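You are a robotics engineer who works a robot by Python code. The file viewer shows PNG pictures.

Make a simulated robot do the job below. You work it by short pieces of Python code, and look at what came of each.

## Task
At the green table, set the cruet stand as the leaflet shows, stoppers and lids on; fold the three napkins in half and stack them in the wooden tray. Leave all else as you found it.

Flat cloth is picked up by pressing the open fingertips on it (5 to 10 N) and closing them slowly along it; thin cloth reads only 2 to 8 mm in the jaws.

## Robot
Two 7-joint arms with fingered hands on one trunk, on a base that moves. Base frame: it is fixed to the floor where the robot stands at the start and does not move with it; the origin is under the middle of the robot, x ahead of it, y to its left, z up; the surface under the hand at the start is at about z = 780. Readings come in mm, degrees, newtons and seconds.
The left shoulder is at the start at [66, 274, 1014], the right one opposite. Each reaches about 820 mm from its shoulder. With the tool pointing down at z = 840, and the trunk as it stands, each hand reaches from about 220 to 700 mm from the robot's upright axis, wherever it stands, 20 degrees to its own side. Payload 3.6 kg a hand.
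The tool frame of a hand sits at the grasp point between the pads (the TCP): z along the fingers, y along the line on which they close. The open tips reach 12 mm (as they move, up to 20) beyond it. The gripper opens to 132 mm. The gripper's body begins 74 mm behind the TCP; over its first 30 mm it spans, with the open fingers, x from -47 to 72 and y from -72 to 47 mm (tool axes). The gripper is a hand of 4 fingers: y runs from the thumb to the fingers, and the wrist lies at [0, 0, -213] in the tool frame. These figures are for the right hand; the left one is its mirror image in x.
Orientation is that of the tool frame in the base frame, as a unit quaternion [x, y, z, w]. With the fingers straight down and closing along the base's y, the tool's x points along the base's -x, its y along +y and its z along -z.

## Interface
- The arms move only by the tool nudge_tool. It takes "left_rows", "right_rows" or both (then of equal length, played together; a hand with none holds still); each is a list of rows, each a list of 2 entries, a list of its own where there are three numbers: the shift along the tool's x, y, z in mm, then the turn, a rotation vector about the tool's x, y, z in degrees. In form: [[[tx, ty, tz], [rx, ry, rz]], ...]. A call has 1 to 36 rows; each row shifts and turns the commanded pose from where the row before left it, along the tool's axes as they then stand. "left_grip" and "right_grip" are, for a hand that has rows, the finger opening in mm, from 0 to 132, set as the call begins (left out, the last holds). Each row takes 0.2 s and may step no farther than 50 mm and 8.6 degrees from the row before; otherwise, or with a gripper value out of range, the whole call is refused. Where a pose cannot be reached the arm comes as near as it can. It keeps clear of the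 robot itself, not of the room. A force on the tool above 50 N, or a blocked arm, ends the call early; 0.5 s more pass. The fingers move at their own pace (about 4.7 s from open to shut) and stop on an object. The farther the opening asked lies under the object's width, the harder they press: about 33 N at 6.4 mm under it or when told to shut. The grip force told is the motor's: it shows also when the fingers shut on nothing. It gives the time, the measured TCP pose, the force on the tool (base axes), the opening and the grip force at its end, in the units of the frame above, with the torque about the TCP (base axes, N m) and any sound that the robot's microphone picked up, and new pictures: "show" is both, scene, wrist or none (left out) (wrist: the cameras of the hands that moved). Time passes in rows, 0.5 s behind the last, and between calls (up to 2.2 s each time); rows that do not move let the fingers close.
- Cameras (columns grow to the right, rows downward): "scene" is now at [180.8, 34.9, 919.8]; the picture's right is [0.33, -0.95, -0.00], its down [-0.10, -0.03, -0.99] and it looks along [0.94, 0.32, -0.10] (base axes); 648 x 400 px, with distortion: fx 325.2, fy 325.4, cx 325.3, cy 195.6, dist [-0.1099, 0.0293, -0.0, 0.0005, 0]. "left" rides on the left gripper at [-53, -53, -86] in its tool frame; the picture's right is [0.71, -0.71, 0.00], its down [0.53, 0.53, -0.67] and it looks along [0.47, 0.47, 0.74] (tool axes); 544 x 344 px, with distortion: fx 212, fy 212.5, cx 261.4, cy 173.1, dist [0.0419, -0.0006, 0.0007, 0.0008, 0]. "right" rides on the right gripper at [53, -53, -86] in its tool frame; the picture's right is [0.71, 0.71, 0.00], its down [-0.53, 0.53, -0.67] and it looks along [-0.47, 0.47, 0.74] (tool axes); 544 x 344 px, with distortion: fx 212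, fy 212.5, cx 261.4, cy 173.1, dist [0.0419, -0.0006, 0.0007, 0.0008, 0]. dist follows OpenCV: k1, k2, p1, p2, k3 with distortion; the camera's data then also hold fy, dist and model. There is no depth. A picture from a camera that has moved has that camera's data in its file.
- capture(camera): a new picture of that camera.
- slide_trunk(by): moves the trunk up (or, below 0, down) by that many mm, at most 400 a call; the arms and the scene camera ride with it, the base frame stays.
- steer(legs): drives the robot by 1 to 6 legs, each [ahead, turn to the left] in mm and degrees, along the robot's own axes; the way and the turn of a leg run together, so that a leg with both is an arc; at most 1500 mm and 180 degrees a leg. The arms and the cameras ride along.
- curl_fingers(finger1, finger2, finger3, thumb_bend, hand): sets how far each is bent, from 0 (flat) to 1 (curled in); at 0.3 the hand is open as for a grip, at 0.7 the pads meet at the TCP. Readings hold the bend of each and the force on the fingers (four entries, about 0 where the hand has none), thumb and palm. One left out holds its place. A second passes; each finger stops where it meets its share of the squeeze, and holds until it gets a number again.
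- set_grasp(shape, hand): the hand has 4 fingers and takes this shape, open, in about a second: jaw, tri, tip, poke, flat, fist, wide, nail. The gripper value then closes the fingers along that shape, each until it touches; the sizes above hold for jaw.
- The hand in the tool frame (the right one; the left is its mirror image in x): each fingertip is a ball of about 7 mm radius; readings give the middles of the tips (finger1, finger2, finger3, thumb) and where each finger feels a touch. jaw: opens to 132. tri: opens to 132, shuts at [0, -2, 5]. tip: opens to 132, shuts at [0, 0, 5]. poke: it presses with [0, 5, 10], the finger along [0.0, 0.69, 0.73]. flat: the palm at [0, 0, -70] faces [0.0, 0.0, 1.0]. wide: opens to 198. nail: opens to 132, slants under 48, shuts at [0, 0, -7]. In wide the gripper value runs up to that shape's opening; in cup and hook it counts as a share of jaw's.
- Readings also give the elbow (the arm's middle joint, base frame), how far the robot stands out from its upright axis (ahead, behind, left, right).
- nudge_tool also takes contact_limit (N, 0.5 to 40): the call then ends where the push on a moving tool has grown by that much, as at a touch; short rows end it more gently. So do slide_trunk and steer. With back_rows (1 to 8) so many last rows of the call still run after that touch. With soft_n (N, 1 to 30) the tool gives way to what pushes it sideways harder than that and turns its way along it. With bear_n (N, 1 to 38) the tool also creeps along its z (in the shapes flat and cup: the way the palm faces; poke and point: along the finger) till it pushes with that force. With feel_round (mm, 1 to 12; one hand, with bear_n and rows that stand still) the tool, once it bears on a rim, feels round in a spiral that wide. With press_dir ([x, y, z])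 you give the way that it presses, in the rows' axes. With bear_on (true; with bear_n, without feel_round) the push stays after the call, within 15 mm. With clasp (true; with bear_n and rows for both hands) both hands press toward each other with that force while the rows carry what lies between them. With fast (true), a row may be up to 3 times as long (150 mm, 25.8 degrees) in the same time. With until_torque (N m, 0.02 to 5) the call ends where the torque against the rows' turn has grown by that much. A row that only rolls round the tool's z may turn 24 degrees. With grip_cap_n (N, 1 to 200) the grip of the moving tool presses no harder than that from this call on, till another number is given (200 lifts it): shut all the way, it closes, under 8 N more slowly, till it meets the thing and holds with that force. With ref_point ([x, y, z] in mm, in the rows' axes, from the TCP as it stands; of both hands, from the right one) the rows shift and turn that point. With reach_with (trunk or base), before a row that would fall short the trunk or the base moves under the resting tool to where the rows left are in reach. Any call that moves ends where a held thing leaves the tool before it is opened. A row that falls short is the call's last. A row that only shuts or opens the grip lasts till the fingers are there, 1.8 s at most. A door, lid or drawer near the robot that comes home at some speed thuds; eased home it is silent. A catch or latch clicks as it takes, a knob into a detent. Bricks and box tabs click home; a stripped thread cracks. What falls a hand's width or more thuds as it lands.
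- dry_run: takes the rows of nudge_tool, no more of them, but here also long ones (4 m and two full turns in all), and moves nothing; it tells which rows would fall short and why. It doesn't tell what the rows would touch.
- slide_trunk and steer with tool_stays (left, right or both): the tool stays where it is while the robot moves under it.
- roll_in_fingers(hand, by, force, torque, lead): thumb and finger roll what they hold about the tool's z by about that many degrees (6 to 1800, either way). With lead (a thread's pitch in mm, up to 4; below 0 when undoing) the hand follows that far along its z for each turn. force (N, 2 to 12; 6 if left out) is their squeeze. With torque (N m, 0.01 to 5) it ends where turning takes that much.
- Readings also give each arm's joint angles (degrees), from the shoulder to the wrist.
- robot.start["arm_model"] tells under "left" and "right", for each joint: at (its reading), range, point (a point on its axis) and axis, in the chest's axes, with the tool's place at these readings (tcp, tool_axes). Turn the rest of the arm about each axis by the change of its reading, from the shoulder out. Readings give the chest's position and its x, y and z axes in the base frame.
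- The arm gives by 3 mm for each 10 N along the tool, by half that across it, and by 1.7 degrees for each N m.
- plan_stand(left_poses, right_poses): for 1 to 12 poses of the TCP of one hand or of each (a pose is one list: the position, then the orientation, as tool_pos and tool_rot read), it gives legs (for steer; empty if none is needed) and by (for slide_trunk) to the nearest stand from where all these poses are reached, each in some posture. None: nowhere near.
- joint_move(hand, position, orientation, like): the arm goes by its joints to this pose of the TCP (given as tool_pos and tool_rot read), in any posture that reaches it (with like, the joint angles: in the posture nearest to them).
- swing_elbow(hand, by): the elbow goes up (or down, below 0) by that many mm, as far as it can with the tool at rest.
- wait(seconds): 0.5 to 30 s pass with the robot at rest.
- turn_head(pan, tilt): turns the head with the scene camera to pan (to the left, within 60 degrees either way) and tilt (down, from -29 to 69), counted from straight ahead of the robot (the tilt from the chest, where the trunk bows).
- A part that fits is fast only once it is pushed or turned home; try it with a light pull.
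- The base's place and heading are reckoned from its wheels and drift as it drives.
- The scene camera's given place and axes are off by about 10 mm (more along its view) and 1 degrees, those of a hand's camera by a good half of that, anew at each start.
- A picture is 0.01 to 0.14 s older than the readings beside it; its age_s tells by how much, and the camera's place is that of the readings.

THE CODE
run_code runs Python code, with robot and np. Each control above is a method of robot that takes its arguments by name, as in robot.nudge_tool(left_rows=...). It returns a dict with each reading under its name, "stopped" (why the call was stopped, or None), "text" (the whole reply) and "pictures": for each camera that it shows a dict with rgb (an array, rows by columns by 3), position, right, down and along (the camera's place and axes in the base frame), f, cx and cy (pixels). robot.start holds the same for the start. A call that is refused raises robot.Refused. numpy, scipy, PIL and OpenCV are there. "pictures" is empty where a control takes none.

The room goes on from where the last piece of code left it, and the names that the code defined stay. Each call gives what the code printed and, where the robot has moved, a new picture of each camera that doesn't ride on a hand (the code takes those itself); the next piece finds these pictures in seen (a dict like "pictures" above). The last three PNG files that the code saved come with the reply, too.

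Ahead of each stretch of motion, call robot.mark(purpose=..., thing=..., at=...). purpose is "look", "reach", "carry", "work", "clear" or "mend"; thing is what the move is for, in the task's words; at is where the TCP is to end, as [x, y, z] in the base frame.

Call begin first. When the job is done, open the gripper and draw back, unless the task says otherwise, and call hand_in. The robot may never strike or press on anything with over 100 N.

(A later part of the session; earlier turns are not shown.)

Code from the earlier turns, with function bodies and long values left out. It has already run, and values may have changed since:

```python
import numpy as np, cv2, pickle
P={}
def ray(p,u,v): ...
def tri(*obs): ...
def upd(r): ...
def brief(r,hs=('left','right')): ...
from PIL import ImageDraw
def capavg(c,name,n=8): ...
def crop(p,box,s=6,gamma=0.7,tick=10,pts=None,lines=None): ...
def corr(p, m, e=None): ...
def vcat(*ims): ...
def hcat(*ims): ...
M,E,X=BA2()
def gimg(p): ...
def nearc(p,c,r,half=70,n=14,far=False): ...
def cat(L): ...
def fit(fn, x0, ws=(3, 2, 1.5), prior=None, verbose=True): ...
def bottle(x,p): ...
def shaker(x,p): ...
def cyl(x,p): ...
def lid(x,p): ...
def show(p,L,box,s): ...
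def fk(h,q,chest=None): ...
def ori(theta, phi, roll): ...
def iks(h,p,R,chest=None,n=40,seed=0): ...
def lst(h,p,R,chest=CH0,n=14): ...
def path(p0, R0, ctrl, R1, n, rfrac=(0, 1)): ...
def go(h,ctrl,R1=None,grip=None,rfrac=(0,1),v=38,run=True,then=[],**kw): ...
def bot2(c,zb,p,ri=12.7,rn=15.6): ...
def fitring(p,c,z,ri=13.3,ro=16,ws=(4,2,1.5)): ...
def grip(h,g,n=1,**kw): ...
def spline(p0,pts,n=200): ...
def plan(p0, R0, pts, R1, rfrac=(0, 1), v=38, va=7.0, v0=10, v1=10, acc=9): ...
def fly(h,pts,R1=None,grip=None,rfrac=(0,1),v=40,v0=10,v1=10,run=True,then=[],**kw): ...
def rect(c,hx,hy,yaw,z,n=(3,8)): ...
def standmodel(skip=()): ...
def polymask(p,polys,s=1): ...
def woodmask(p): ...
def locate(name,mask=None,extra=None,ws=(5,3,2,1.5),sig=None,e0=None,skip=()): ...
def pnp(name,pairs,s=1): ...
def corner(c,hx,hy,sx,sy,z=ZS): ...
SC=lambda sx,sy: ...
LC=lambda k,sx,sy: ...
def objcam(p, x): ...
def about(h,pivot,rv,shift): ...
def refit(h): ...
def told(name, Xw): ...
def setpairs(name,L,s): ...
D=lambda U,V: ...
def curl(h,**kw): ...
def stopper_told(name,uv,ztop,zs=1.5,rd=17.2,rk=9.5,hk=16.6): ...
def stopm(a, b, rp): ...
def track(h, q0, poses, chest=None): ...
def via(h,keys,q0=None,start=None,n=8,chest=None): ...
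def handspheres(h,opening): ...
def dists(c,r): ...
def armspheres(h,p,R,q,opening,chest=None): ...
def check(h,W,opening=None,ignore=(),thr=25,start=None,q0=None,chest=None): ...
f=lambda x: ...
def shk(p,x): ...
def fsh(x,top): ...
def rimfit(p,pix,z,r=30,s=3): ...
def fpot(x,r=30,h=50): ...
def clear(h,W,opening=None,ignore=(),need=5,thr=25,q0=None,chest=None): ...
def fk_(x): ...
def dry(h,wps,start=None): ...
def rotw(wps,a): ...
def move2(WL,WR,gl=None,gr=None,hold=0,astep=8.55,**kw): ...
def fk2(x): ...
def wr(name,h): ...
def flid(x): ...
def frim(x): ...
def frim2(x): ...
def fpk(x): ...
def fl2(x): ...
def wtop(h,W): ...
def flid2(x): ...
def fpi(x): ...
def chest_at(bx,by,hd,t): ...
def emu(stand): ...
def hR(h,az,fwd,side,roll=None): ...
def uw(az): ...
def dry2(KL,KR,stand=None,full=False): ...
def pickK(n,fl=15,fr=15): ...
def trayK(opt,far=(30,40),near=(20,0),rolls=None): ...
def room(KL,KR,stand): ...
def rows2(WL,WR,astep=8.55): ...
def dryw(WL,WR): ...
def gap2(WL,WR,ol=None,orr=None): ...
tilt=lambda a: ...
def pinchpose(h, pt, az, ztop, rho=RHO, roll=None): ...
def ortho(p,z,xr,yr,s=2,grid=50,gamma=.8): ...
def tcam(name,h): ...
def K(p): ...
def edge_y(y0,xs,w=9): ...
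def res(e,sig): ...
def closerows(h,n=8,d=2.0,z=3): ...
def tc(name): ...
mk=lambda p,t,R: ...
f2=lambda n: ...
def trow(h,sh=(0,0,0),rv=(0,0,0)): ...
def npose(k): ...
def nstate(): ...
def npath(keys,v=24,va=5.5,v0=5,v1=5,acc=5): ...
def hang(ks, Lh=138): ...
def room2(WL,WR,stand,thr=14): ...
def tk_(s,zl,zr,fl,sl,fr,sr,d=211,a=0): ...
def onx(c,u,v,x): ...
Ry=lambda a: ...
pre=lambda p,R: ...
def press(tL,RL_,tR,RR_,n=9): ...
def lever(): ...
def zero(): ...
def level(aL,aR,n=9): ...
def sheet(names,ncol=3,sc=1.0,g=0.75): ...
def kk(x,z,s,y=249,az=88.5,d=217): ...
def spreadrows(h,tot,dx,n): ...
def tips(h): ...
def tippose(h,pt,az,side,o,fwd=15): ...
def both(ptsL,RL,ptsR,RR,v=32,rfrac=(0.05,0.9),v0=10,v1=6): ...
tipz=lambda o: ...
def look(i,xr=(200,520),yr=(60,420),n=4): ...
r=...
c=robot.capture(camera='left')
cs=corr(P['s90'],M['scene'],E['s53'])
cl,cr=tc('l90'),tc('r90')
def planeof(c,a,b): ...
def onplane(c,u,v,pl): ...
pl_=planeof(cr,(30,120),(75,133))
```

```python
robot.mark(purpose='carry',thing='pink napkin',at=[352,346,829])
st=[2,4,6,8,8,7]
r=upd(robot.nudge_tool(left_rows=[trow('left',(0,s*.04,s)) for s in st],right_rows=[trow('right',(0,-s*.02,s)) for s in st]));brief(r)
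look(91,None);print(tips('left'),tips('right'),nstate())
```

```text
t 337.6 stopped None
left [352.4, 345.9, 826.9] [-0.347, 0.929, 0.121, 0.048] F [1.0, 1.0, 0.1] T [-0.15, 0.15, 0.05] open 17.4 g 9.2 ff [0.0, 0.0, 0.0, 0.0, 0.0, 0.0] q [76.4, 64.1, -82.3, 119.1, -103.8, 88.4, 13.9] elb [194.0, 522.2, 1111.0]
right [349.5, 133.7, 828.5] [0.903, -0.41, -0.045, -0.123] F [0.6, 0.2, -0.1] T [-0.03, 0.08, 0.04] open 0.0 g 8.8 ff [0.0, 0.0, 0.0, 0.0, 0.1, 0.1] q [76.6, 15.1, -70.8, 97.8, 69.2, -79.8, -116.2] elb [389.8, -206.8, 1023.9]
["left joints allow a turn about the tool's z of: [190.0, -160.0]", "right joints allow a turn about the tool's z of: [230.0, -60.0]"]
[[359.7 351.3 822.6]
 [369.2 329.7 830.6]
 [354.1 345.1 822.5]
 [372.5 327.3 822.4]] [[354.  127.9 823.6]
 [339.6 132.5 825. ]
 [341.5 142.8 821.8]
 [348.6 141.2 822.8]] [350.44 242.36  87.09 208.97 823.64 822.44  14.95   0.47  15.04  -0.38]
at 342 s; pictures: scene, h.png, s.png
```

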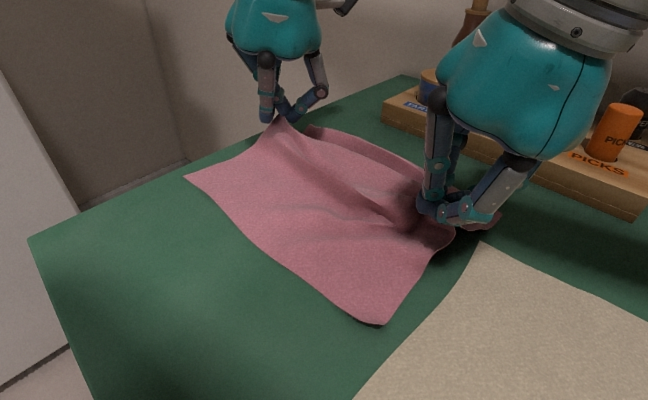

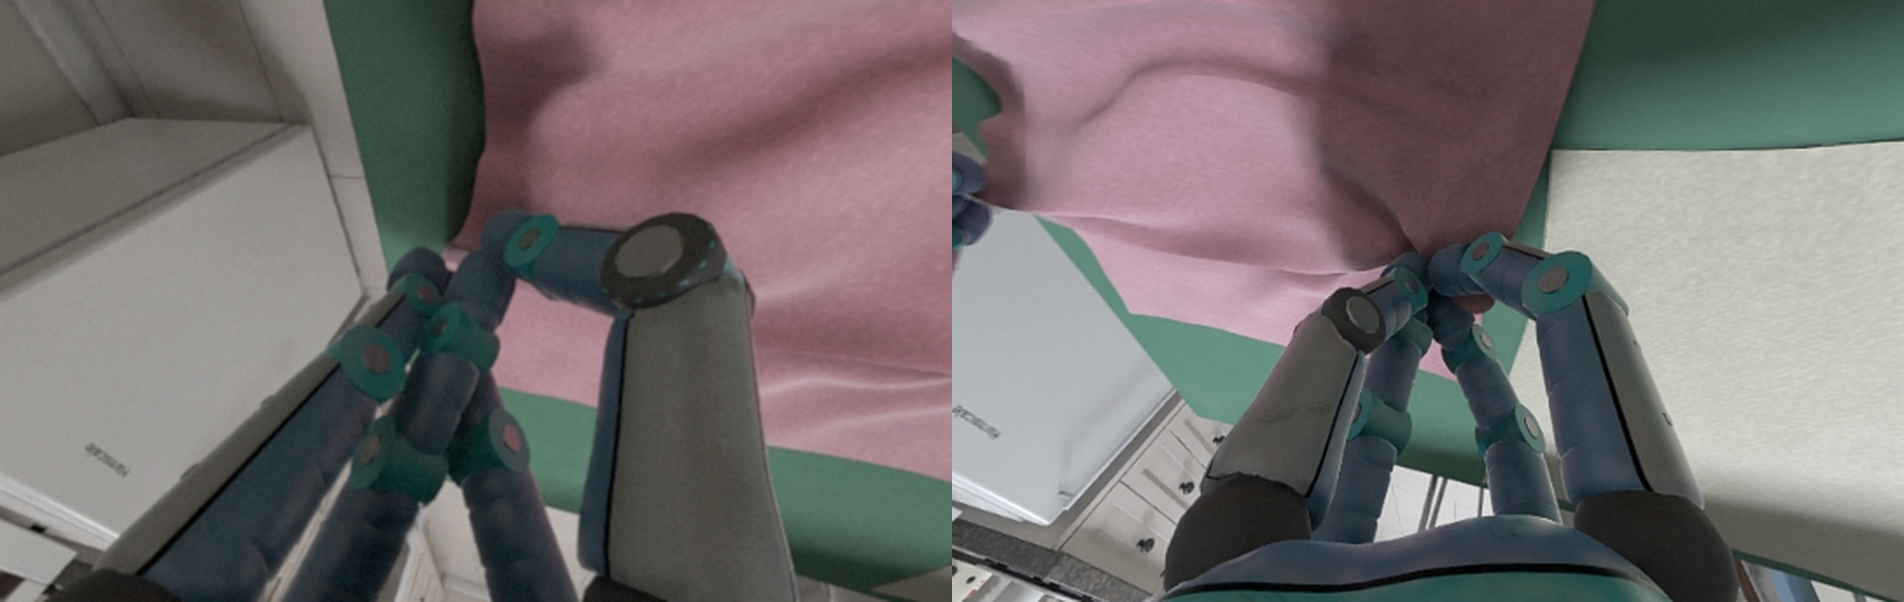

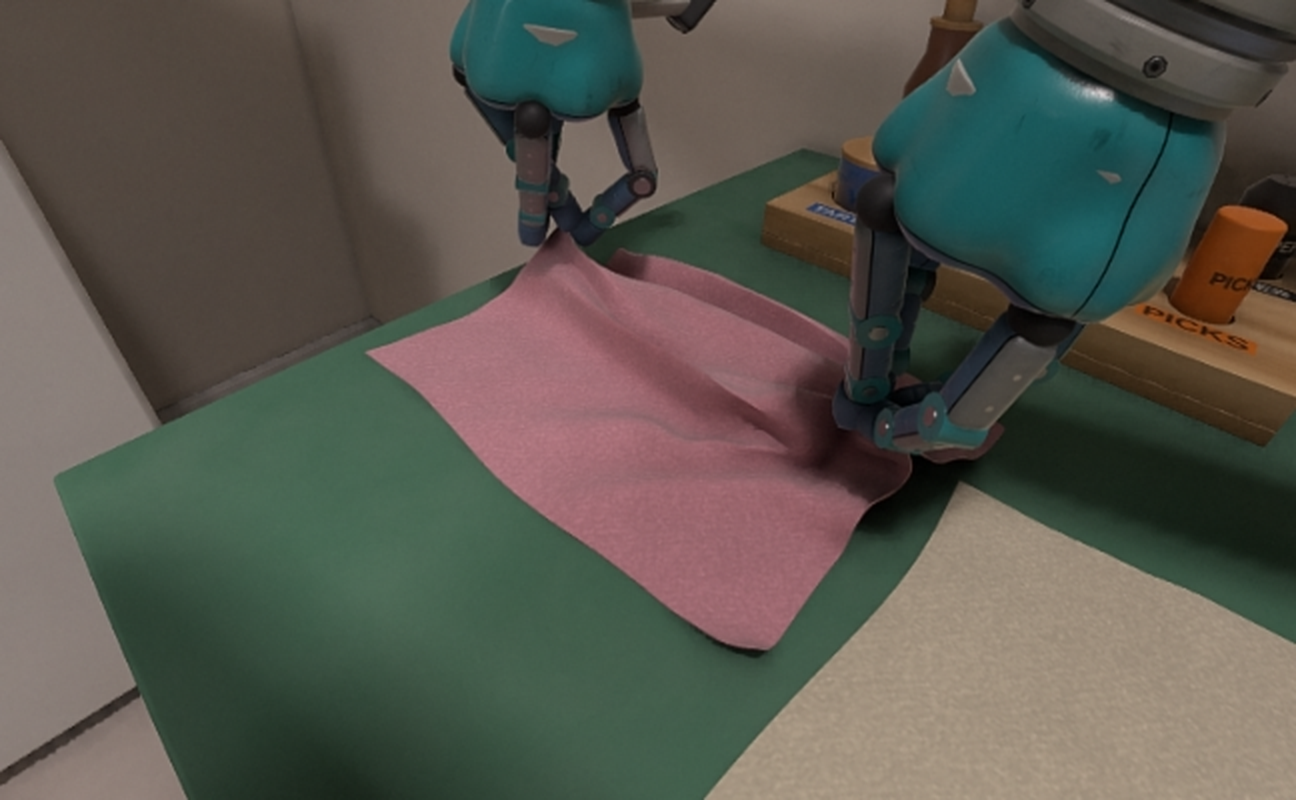

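```python
k0=nstate()
def kq(x,z,d,y=242.4,az=88.5):return [x,y,az,d,z,z,15,0,15,0]
WL,WR,ks=npath([k0,kq(348,870,211,az=87.5),kq(330,922,213,az=88),kq(295,950,214,az=89.5)],v=16,v0=5,v1=4)
clear('left',WL,8,ignore=('table',));clear('right',WR,8,ignore=('table',))
robot.mark(purpose='carry',thing='pink napkin',at=[round(float(v)) for v in WL[-1][0]])
r=move2(WL,WR,hold=2)
look(92,None,n=2);print(tips('left'),tips('right'),nstate())
```

```text
12 rows; ikerr 0.0 q [ 88.  77. -73. 133. -85.  98.  20.] {}
12 rows; ikerr 0.0 q [  88.   15.  -60.  106.   82.  -91. -109.] {}
t 344.7 stopped None
left [292.7, 348.6, 953.2] [-0.375, 0.918, 0.122, 0.05] F [1.1, 0.6, 0.1] T [-0.08, 0.17, 0.05] open 17.6 g 9.2 ff [0.1, 0.0, 0.0, 0.1, 0.0, 0.1] q [88.5, 77.1, -73.3, 133.5, -84.5, 98.0, 19.8] elb [146.1, 542.0, 1182.9]
right [299.0, 131.8, 956.0] [0.914, -0.386, -0.048, -0.119] F [0.1, 0.1, -0.3] T [-0.01, 0.02, 0.02] open 0.0 g 9.1 ff [0.0, 0.0, 0.0, 0.0, 0.0, 0.0] q [88.7, 15.0, -59.7, 106.2, 82.2, -90.8, -108.3] elb [396.9, -186.1, 1094.0]
["left joints allow a turn about the tool's z of: [190.0, -150.0]", "right joints allow a turn about the tool's z of: [280.0, -60.0]"]
[[299.7 354.3 949. ]
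 [310.4 333.2 957. ]
 [294.4 347.7 948.8]
 [313.9 331.  948.8]] [[303.9 126.5 951.2]
 [289.3 130.3 952.5]
 [290.6 140.7 949.3]
 [297.8 139.4 950.3]] [295.27 242.75  89.6  213.35 949.94 949.93  15.15   0.09  14.74  -0.14]
at 346 s; pictures: scene, h.png, s.png
```

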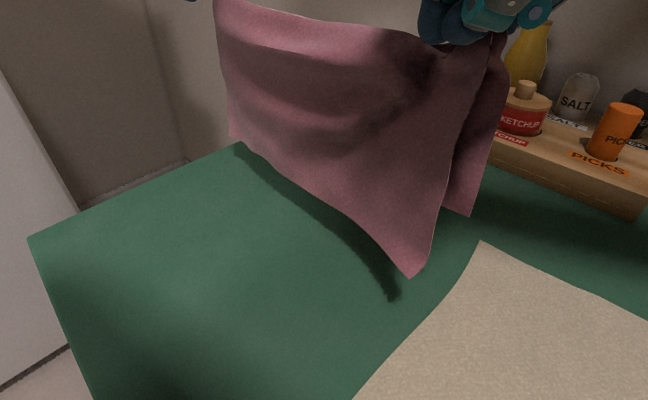

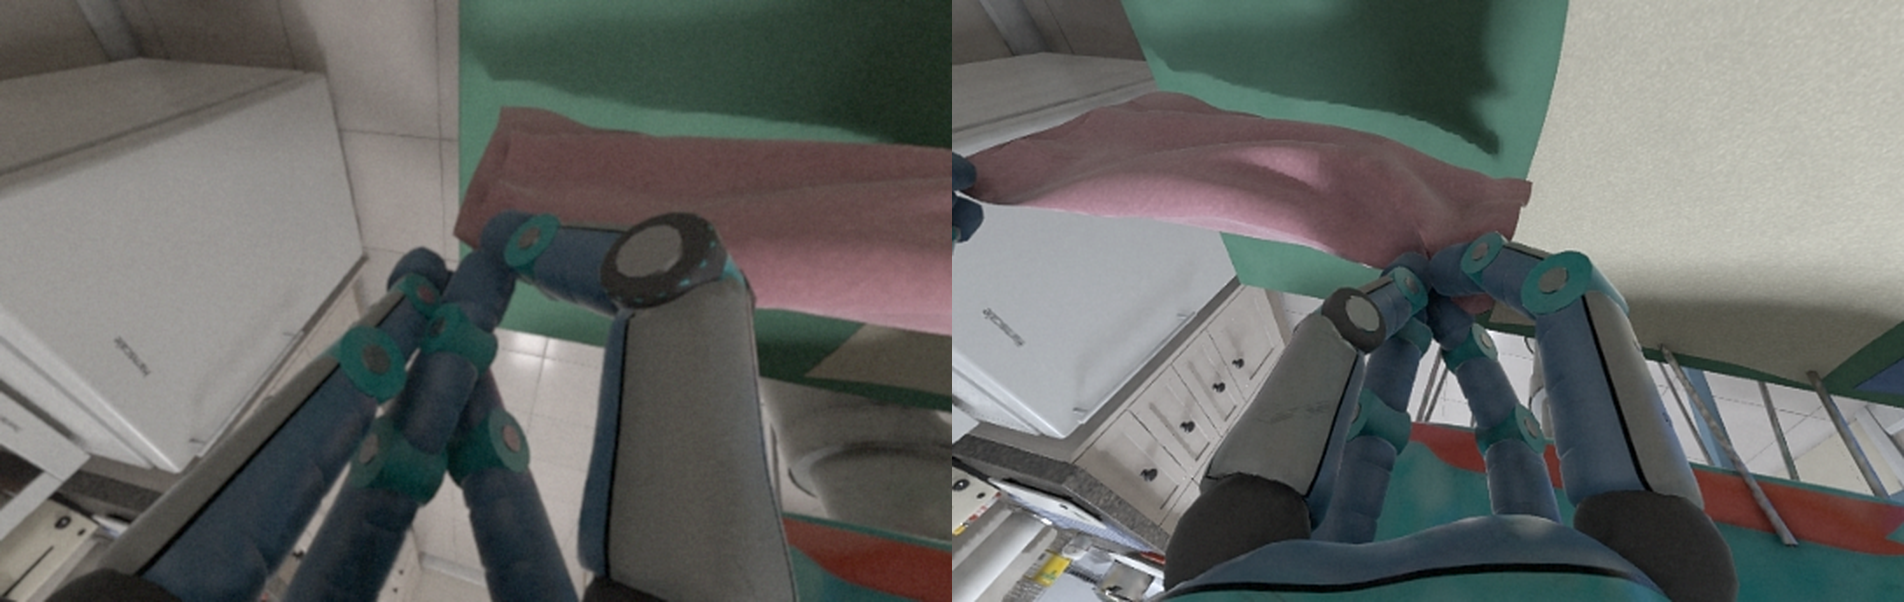

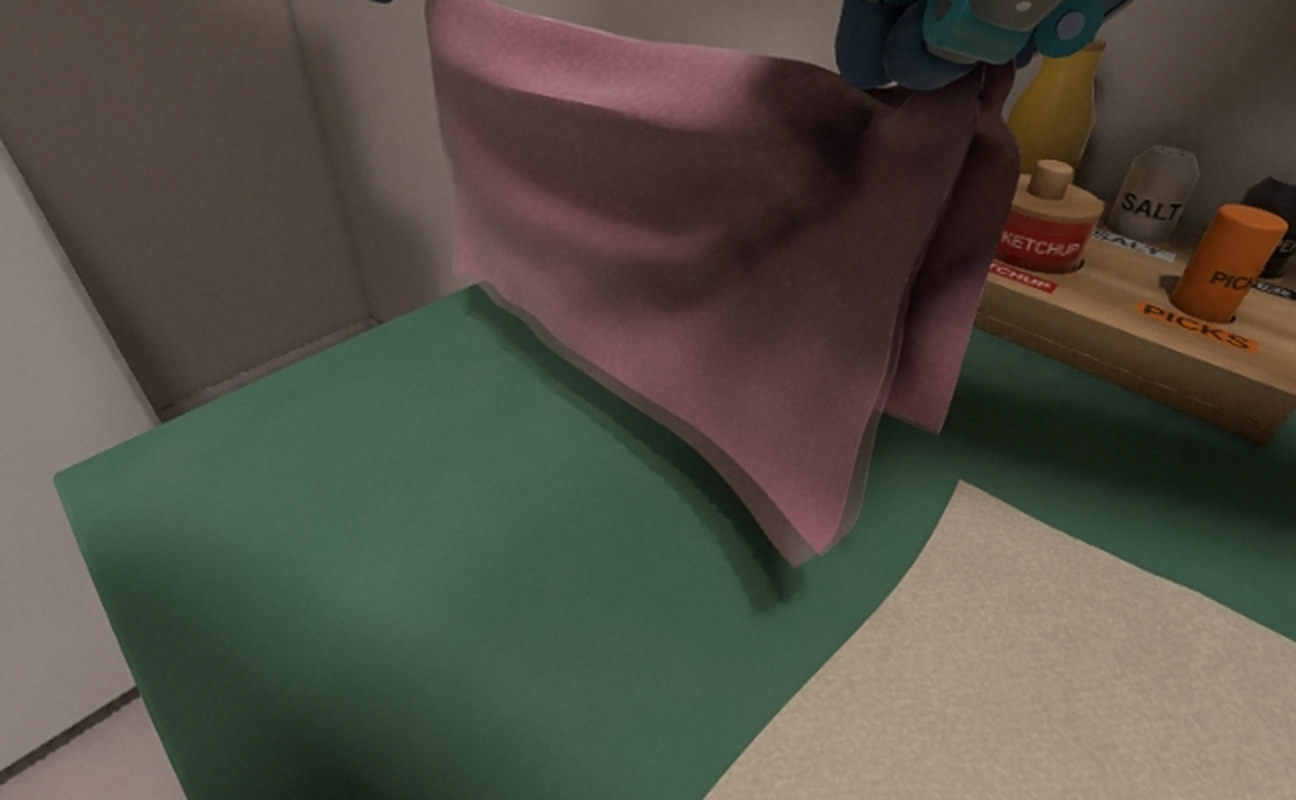

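```python
capavg('scene','s93',1);capavg('left','l93',2);capavg('right','r93',1)
crop(P['s93'],(200,0,530,300),4,gamma=0.6,tick=20).save('a.png')
hcat(crop(P['l93'],(240,40,400,170),6,gamma=0.55),crop(P['r93'],(240,70,360,200),6,gamma=0.55)).save('b.png')
crop(P['r93'],(0,30,240,170),6,gamma=0.55).save('c.png')
```

```text
at 346 s; pictures: a.png, b.png, c.png
```

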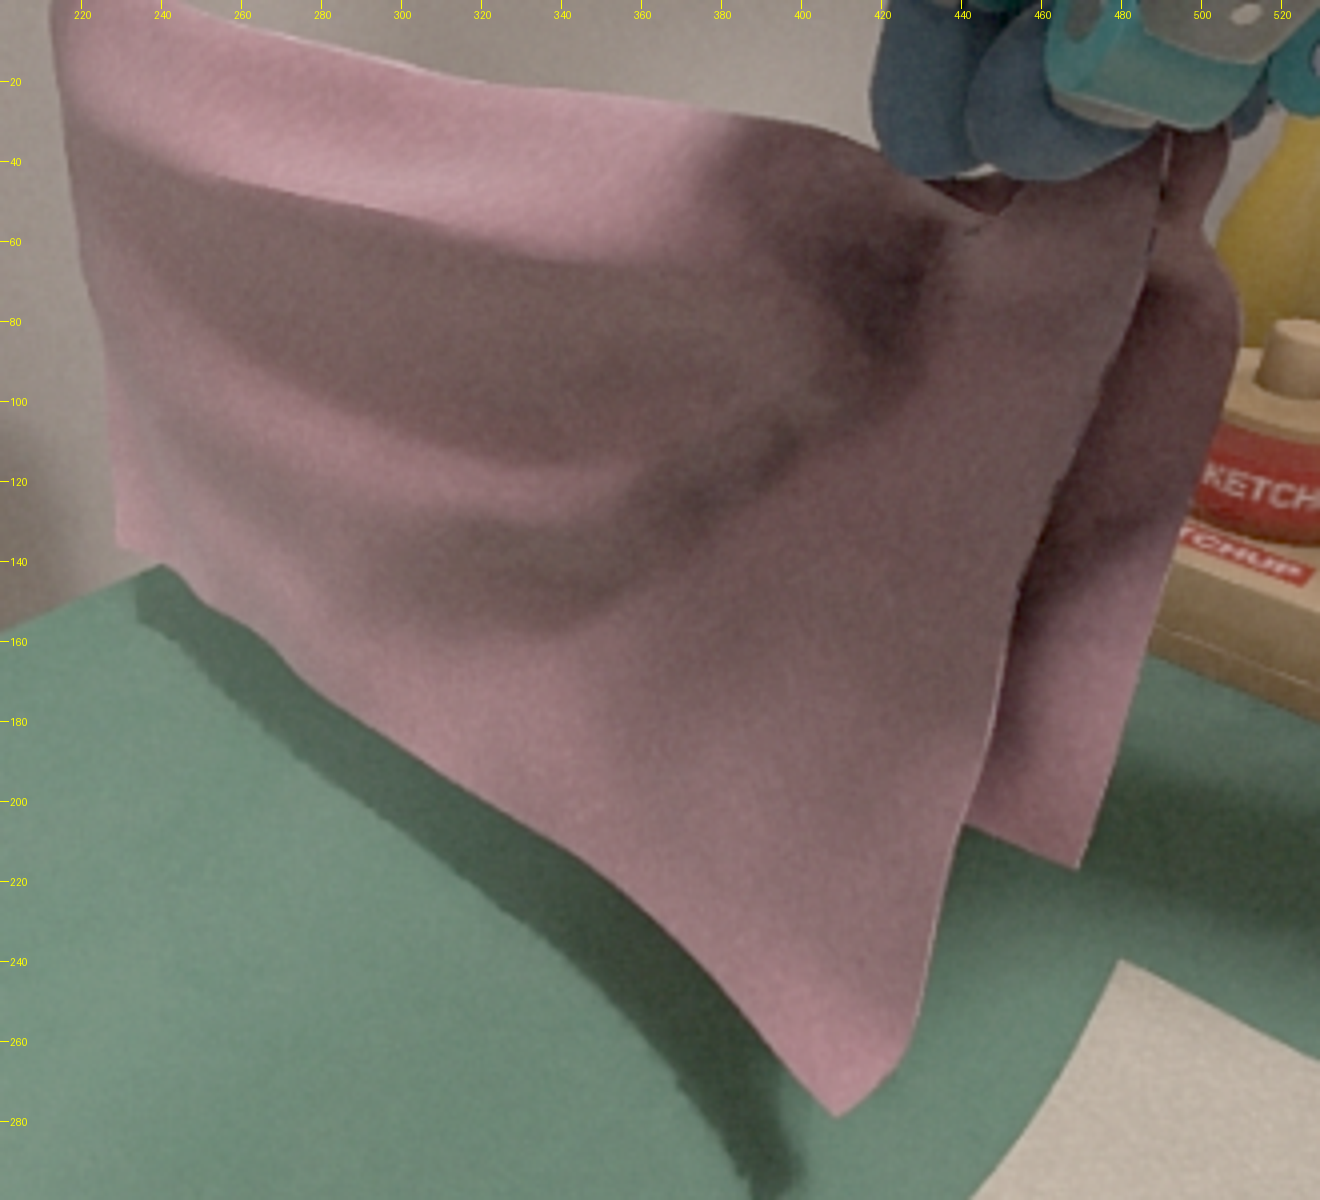

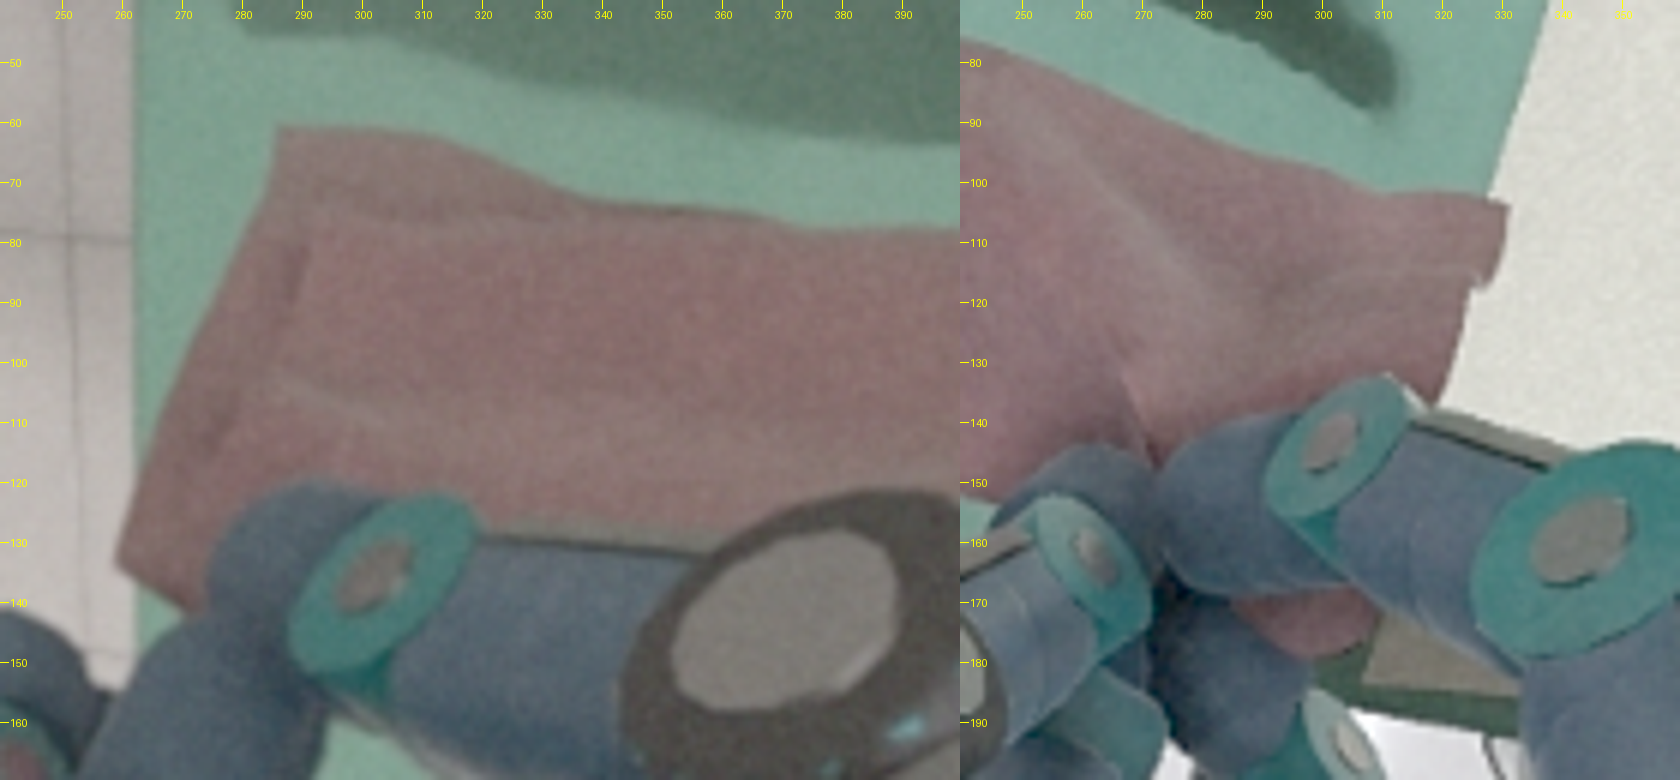

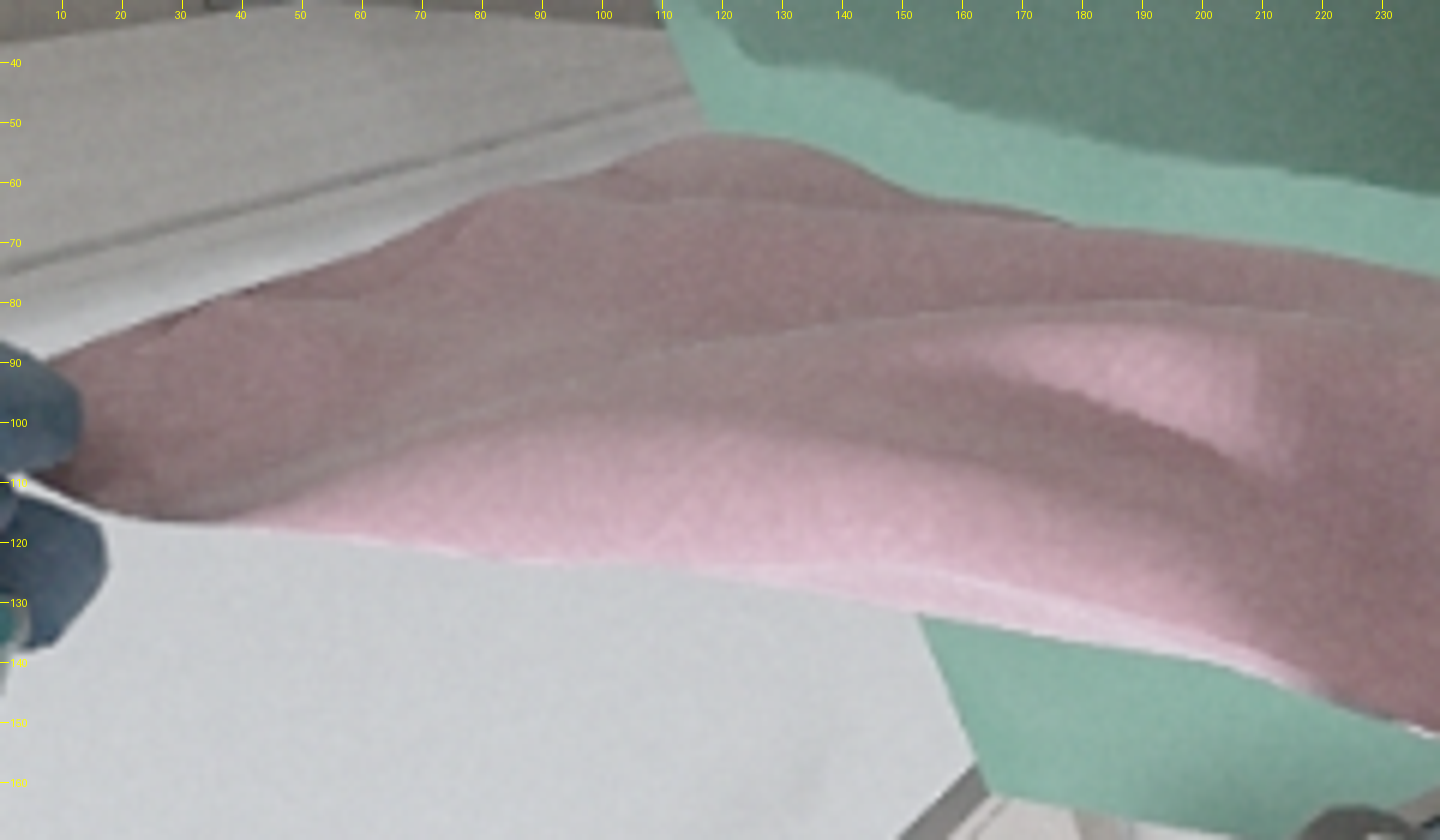

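```python
cs=corr(P['s93'],M['scene'],E['s53']);cl,cr=tc('l93'),tc('r93')
print('far right',tri((cs,469,217),(cr,331,104)))
print('far left',tri((cl,286,61),(cr,114,52)))
print('near left?',tri((cs,228.5,136),(cl,259,134)))
for x in(270,280,290,300):print(x,'near right',onx(cs,408.5,279,x),onx(cs,426,262,x),'near left',onx(cs,228.5,136,x),onx(cl,259,134,x),'mid',onx(cs,340,211,x))
```

```text
far right (array([293.09, 104.88, 862.19]), [array([-1.8, -0.7]), array([ 1.2, -0.1])])
far left (array([310.33, 353.73, 819.59]), [array([-0.2,  2.6]), array([-0.6, -2.1])])
near left? (array([276.64, 348.32, 842.39]), [array([-32.1, -17. ]), array([ 25.6, -23.7])])
270 near right [270. 118. 822.] [270. 111. 842.] near left [270. 284. 851.] [270. 363. 878.] mid [270. 169. 842.]
280 near right [280. 121. 809.] [280. 114. 831.] near left [280. 301. 840.] [280. 359. 894.] mid [280. 177. 831.]
290 near right [290. 124. 797.] [290. 117. 820.] near left [290. 319. 830.] [290. 354. 910.] mid [290. 185. 820.]
300 near right [300. 128. 784.] [300. 120. 809.] near left [300. 337. 820.] [300. 350. 926.] mid [300. 193. 809.]
at 346 s; pictures: none, as the robot has not moved
```

```python
def cs_(n,box,s=4,g=0.55):
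    im=crop(P[n],box,s,gamma=g,tick=0);ImageDraw.Draw(im).text((4,4),n,fill=(255,255,0));return im
bl=(170,50,410,250);br=(150,50,390,250)
vcat(hcat(cs_('l62',bl),cs_('r62',br)),hcat(cs_('l63',bl),cs_('r63',br))).save('a.png')
vcat(hcat(cs_('l64',bl),cs_('r64',br)),hcat(cs_('l65',bl),cs_('r65',br))).save('b.png')
vcat(hcat(cs_('l66',bl),cs_('r66',br)),hcat(cs_('l67',bl),cs_('r67',br))).save('c.png')
```

```text
at 346 s; pictures: a.png, b.png, c.png
```

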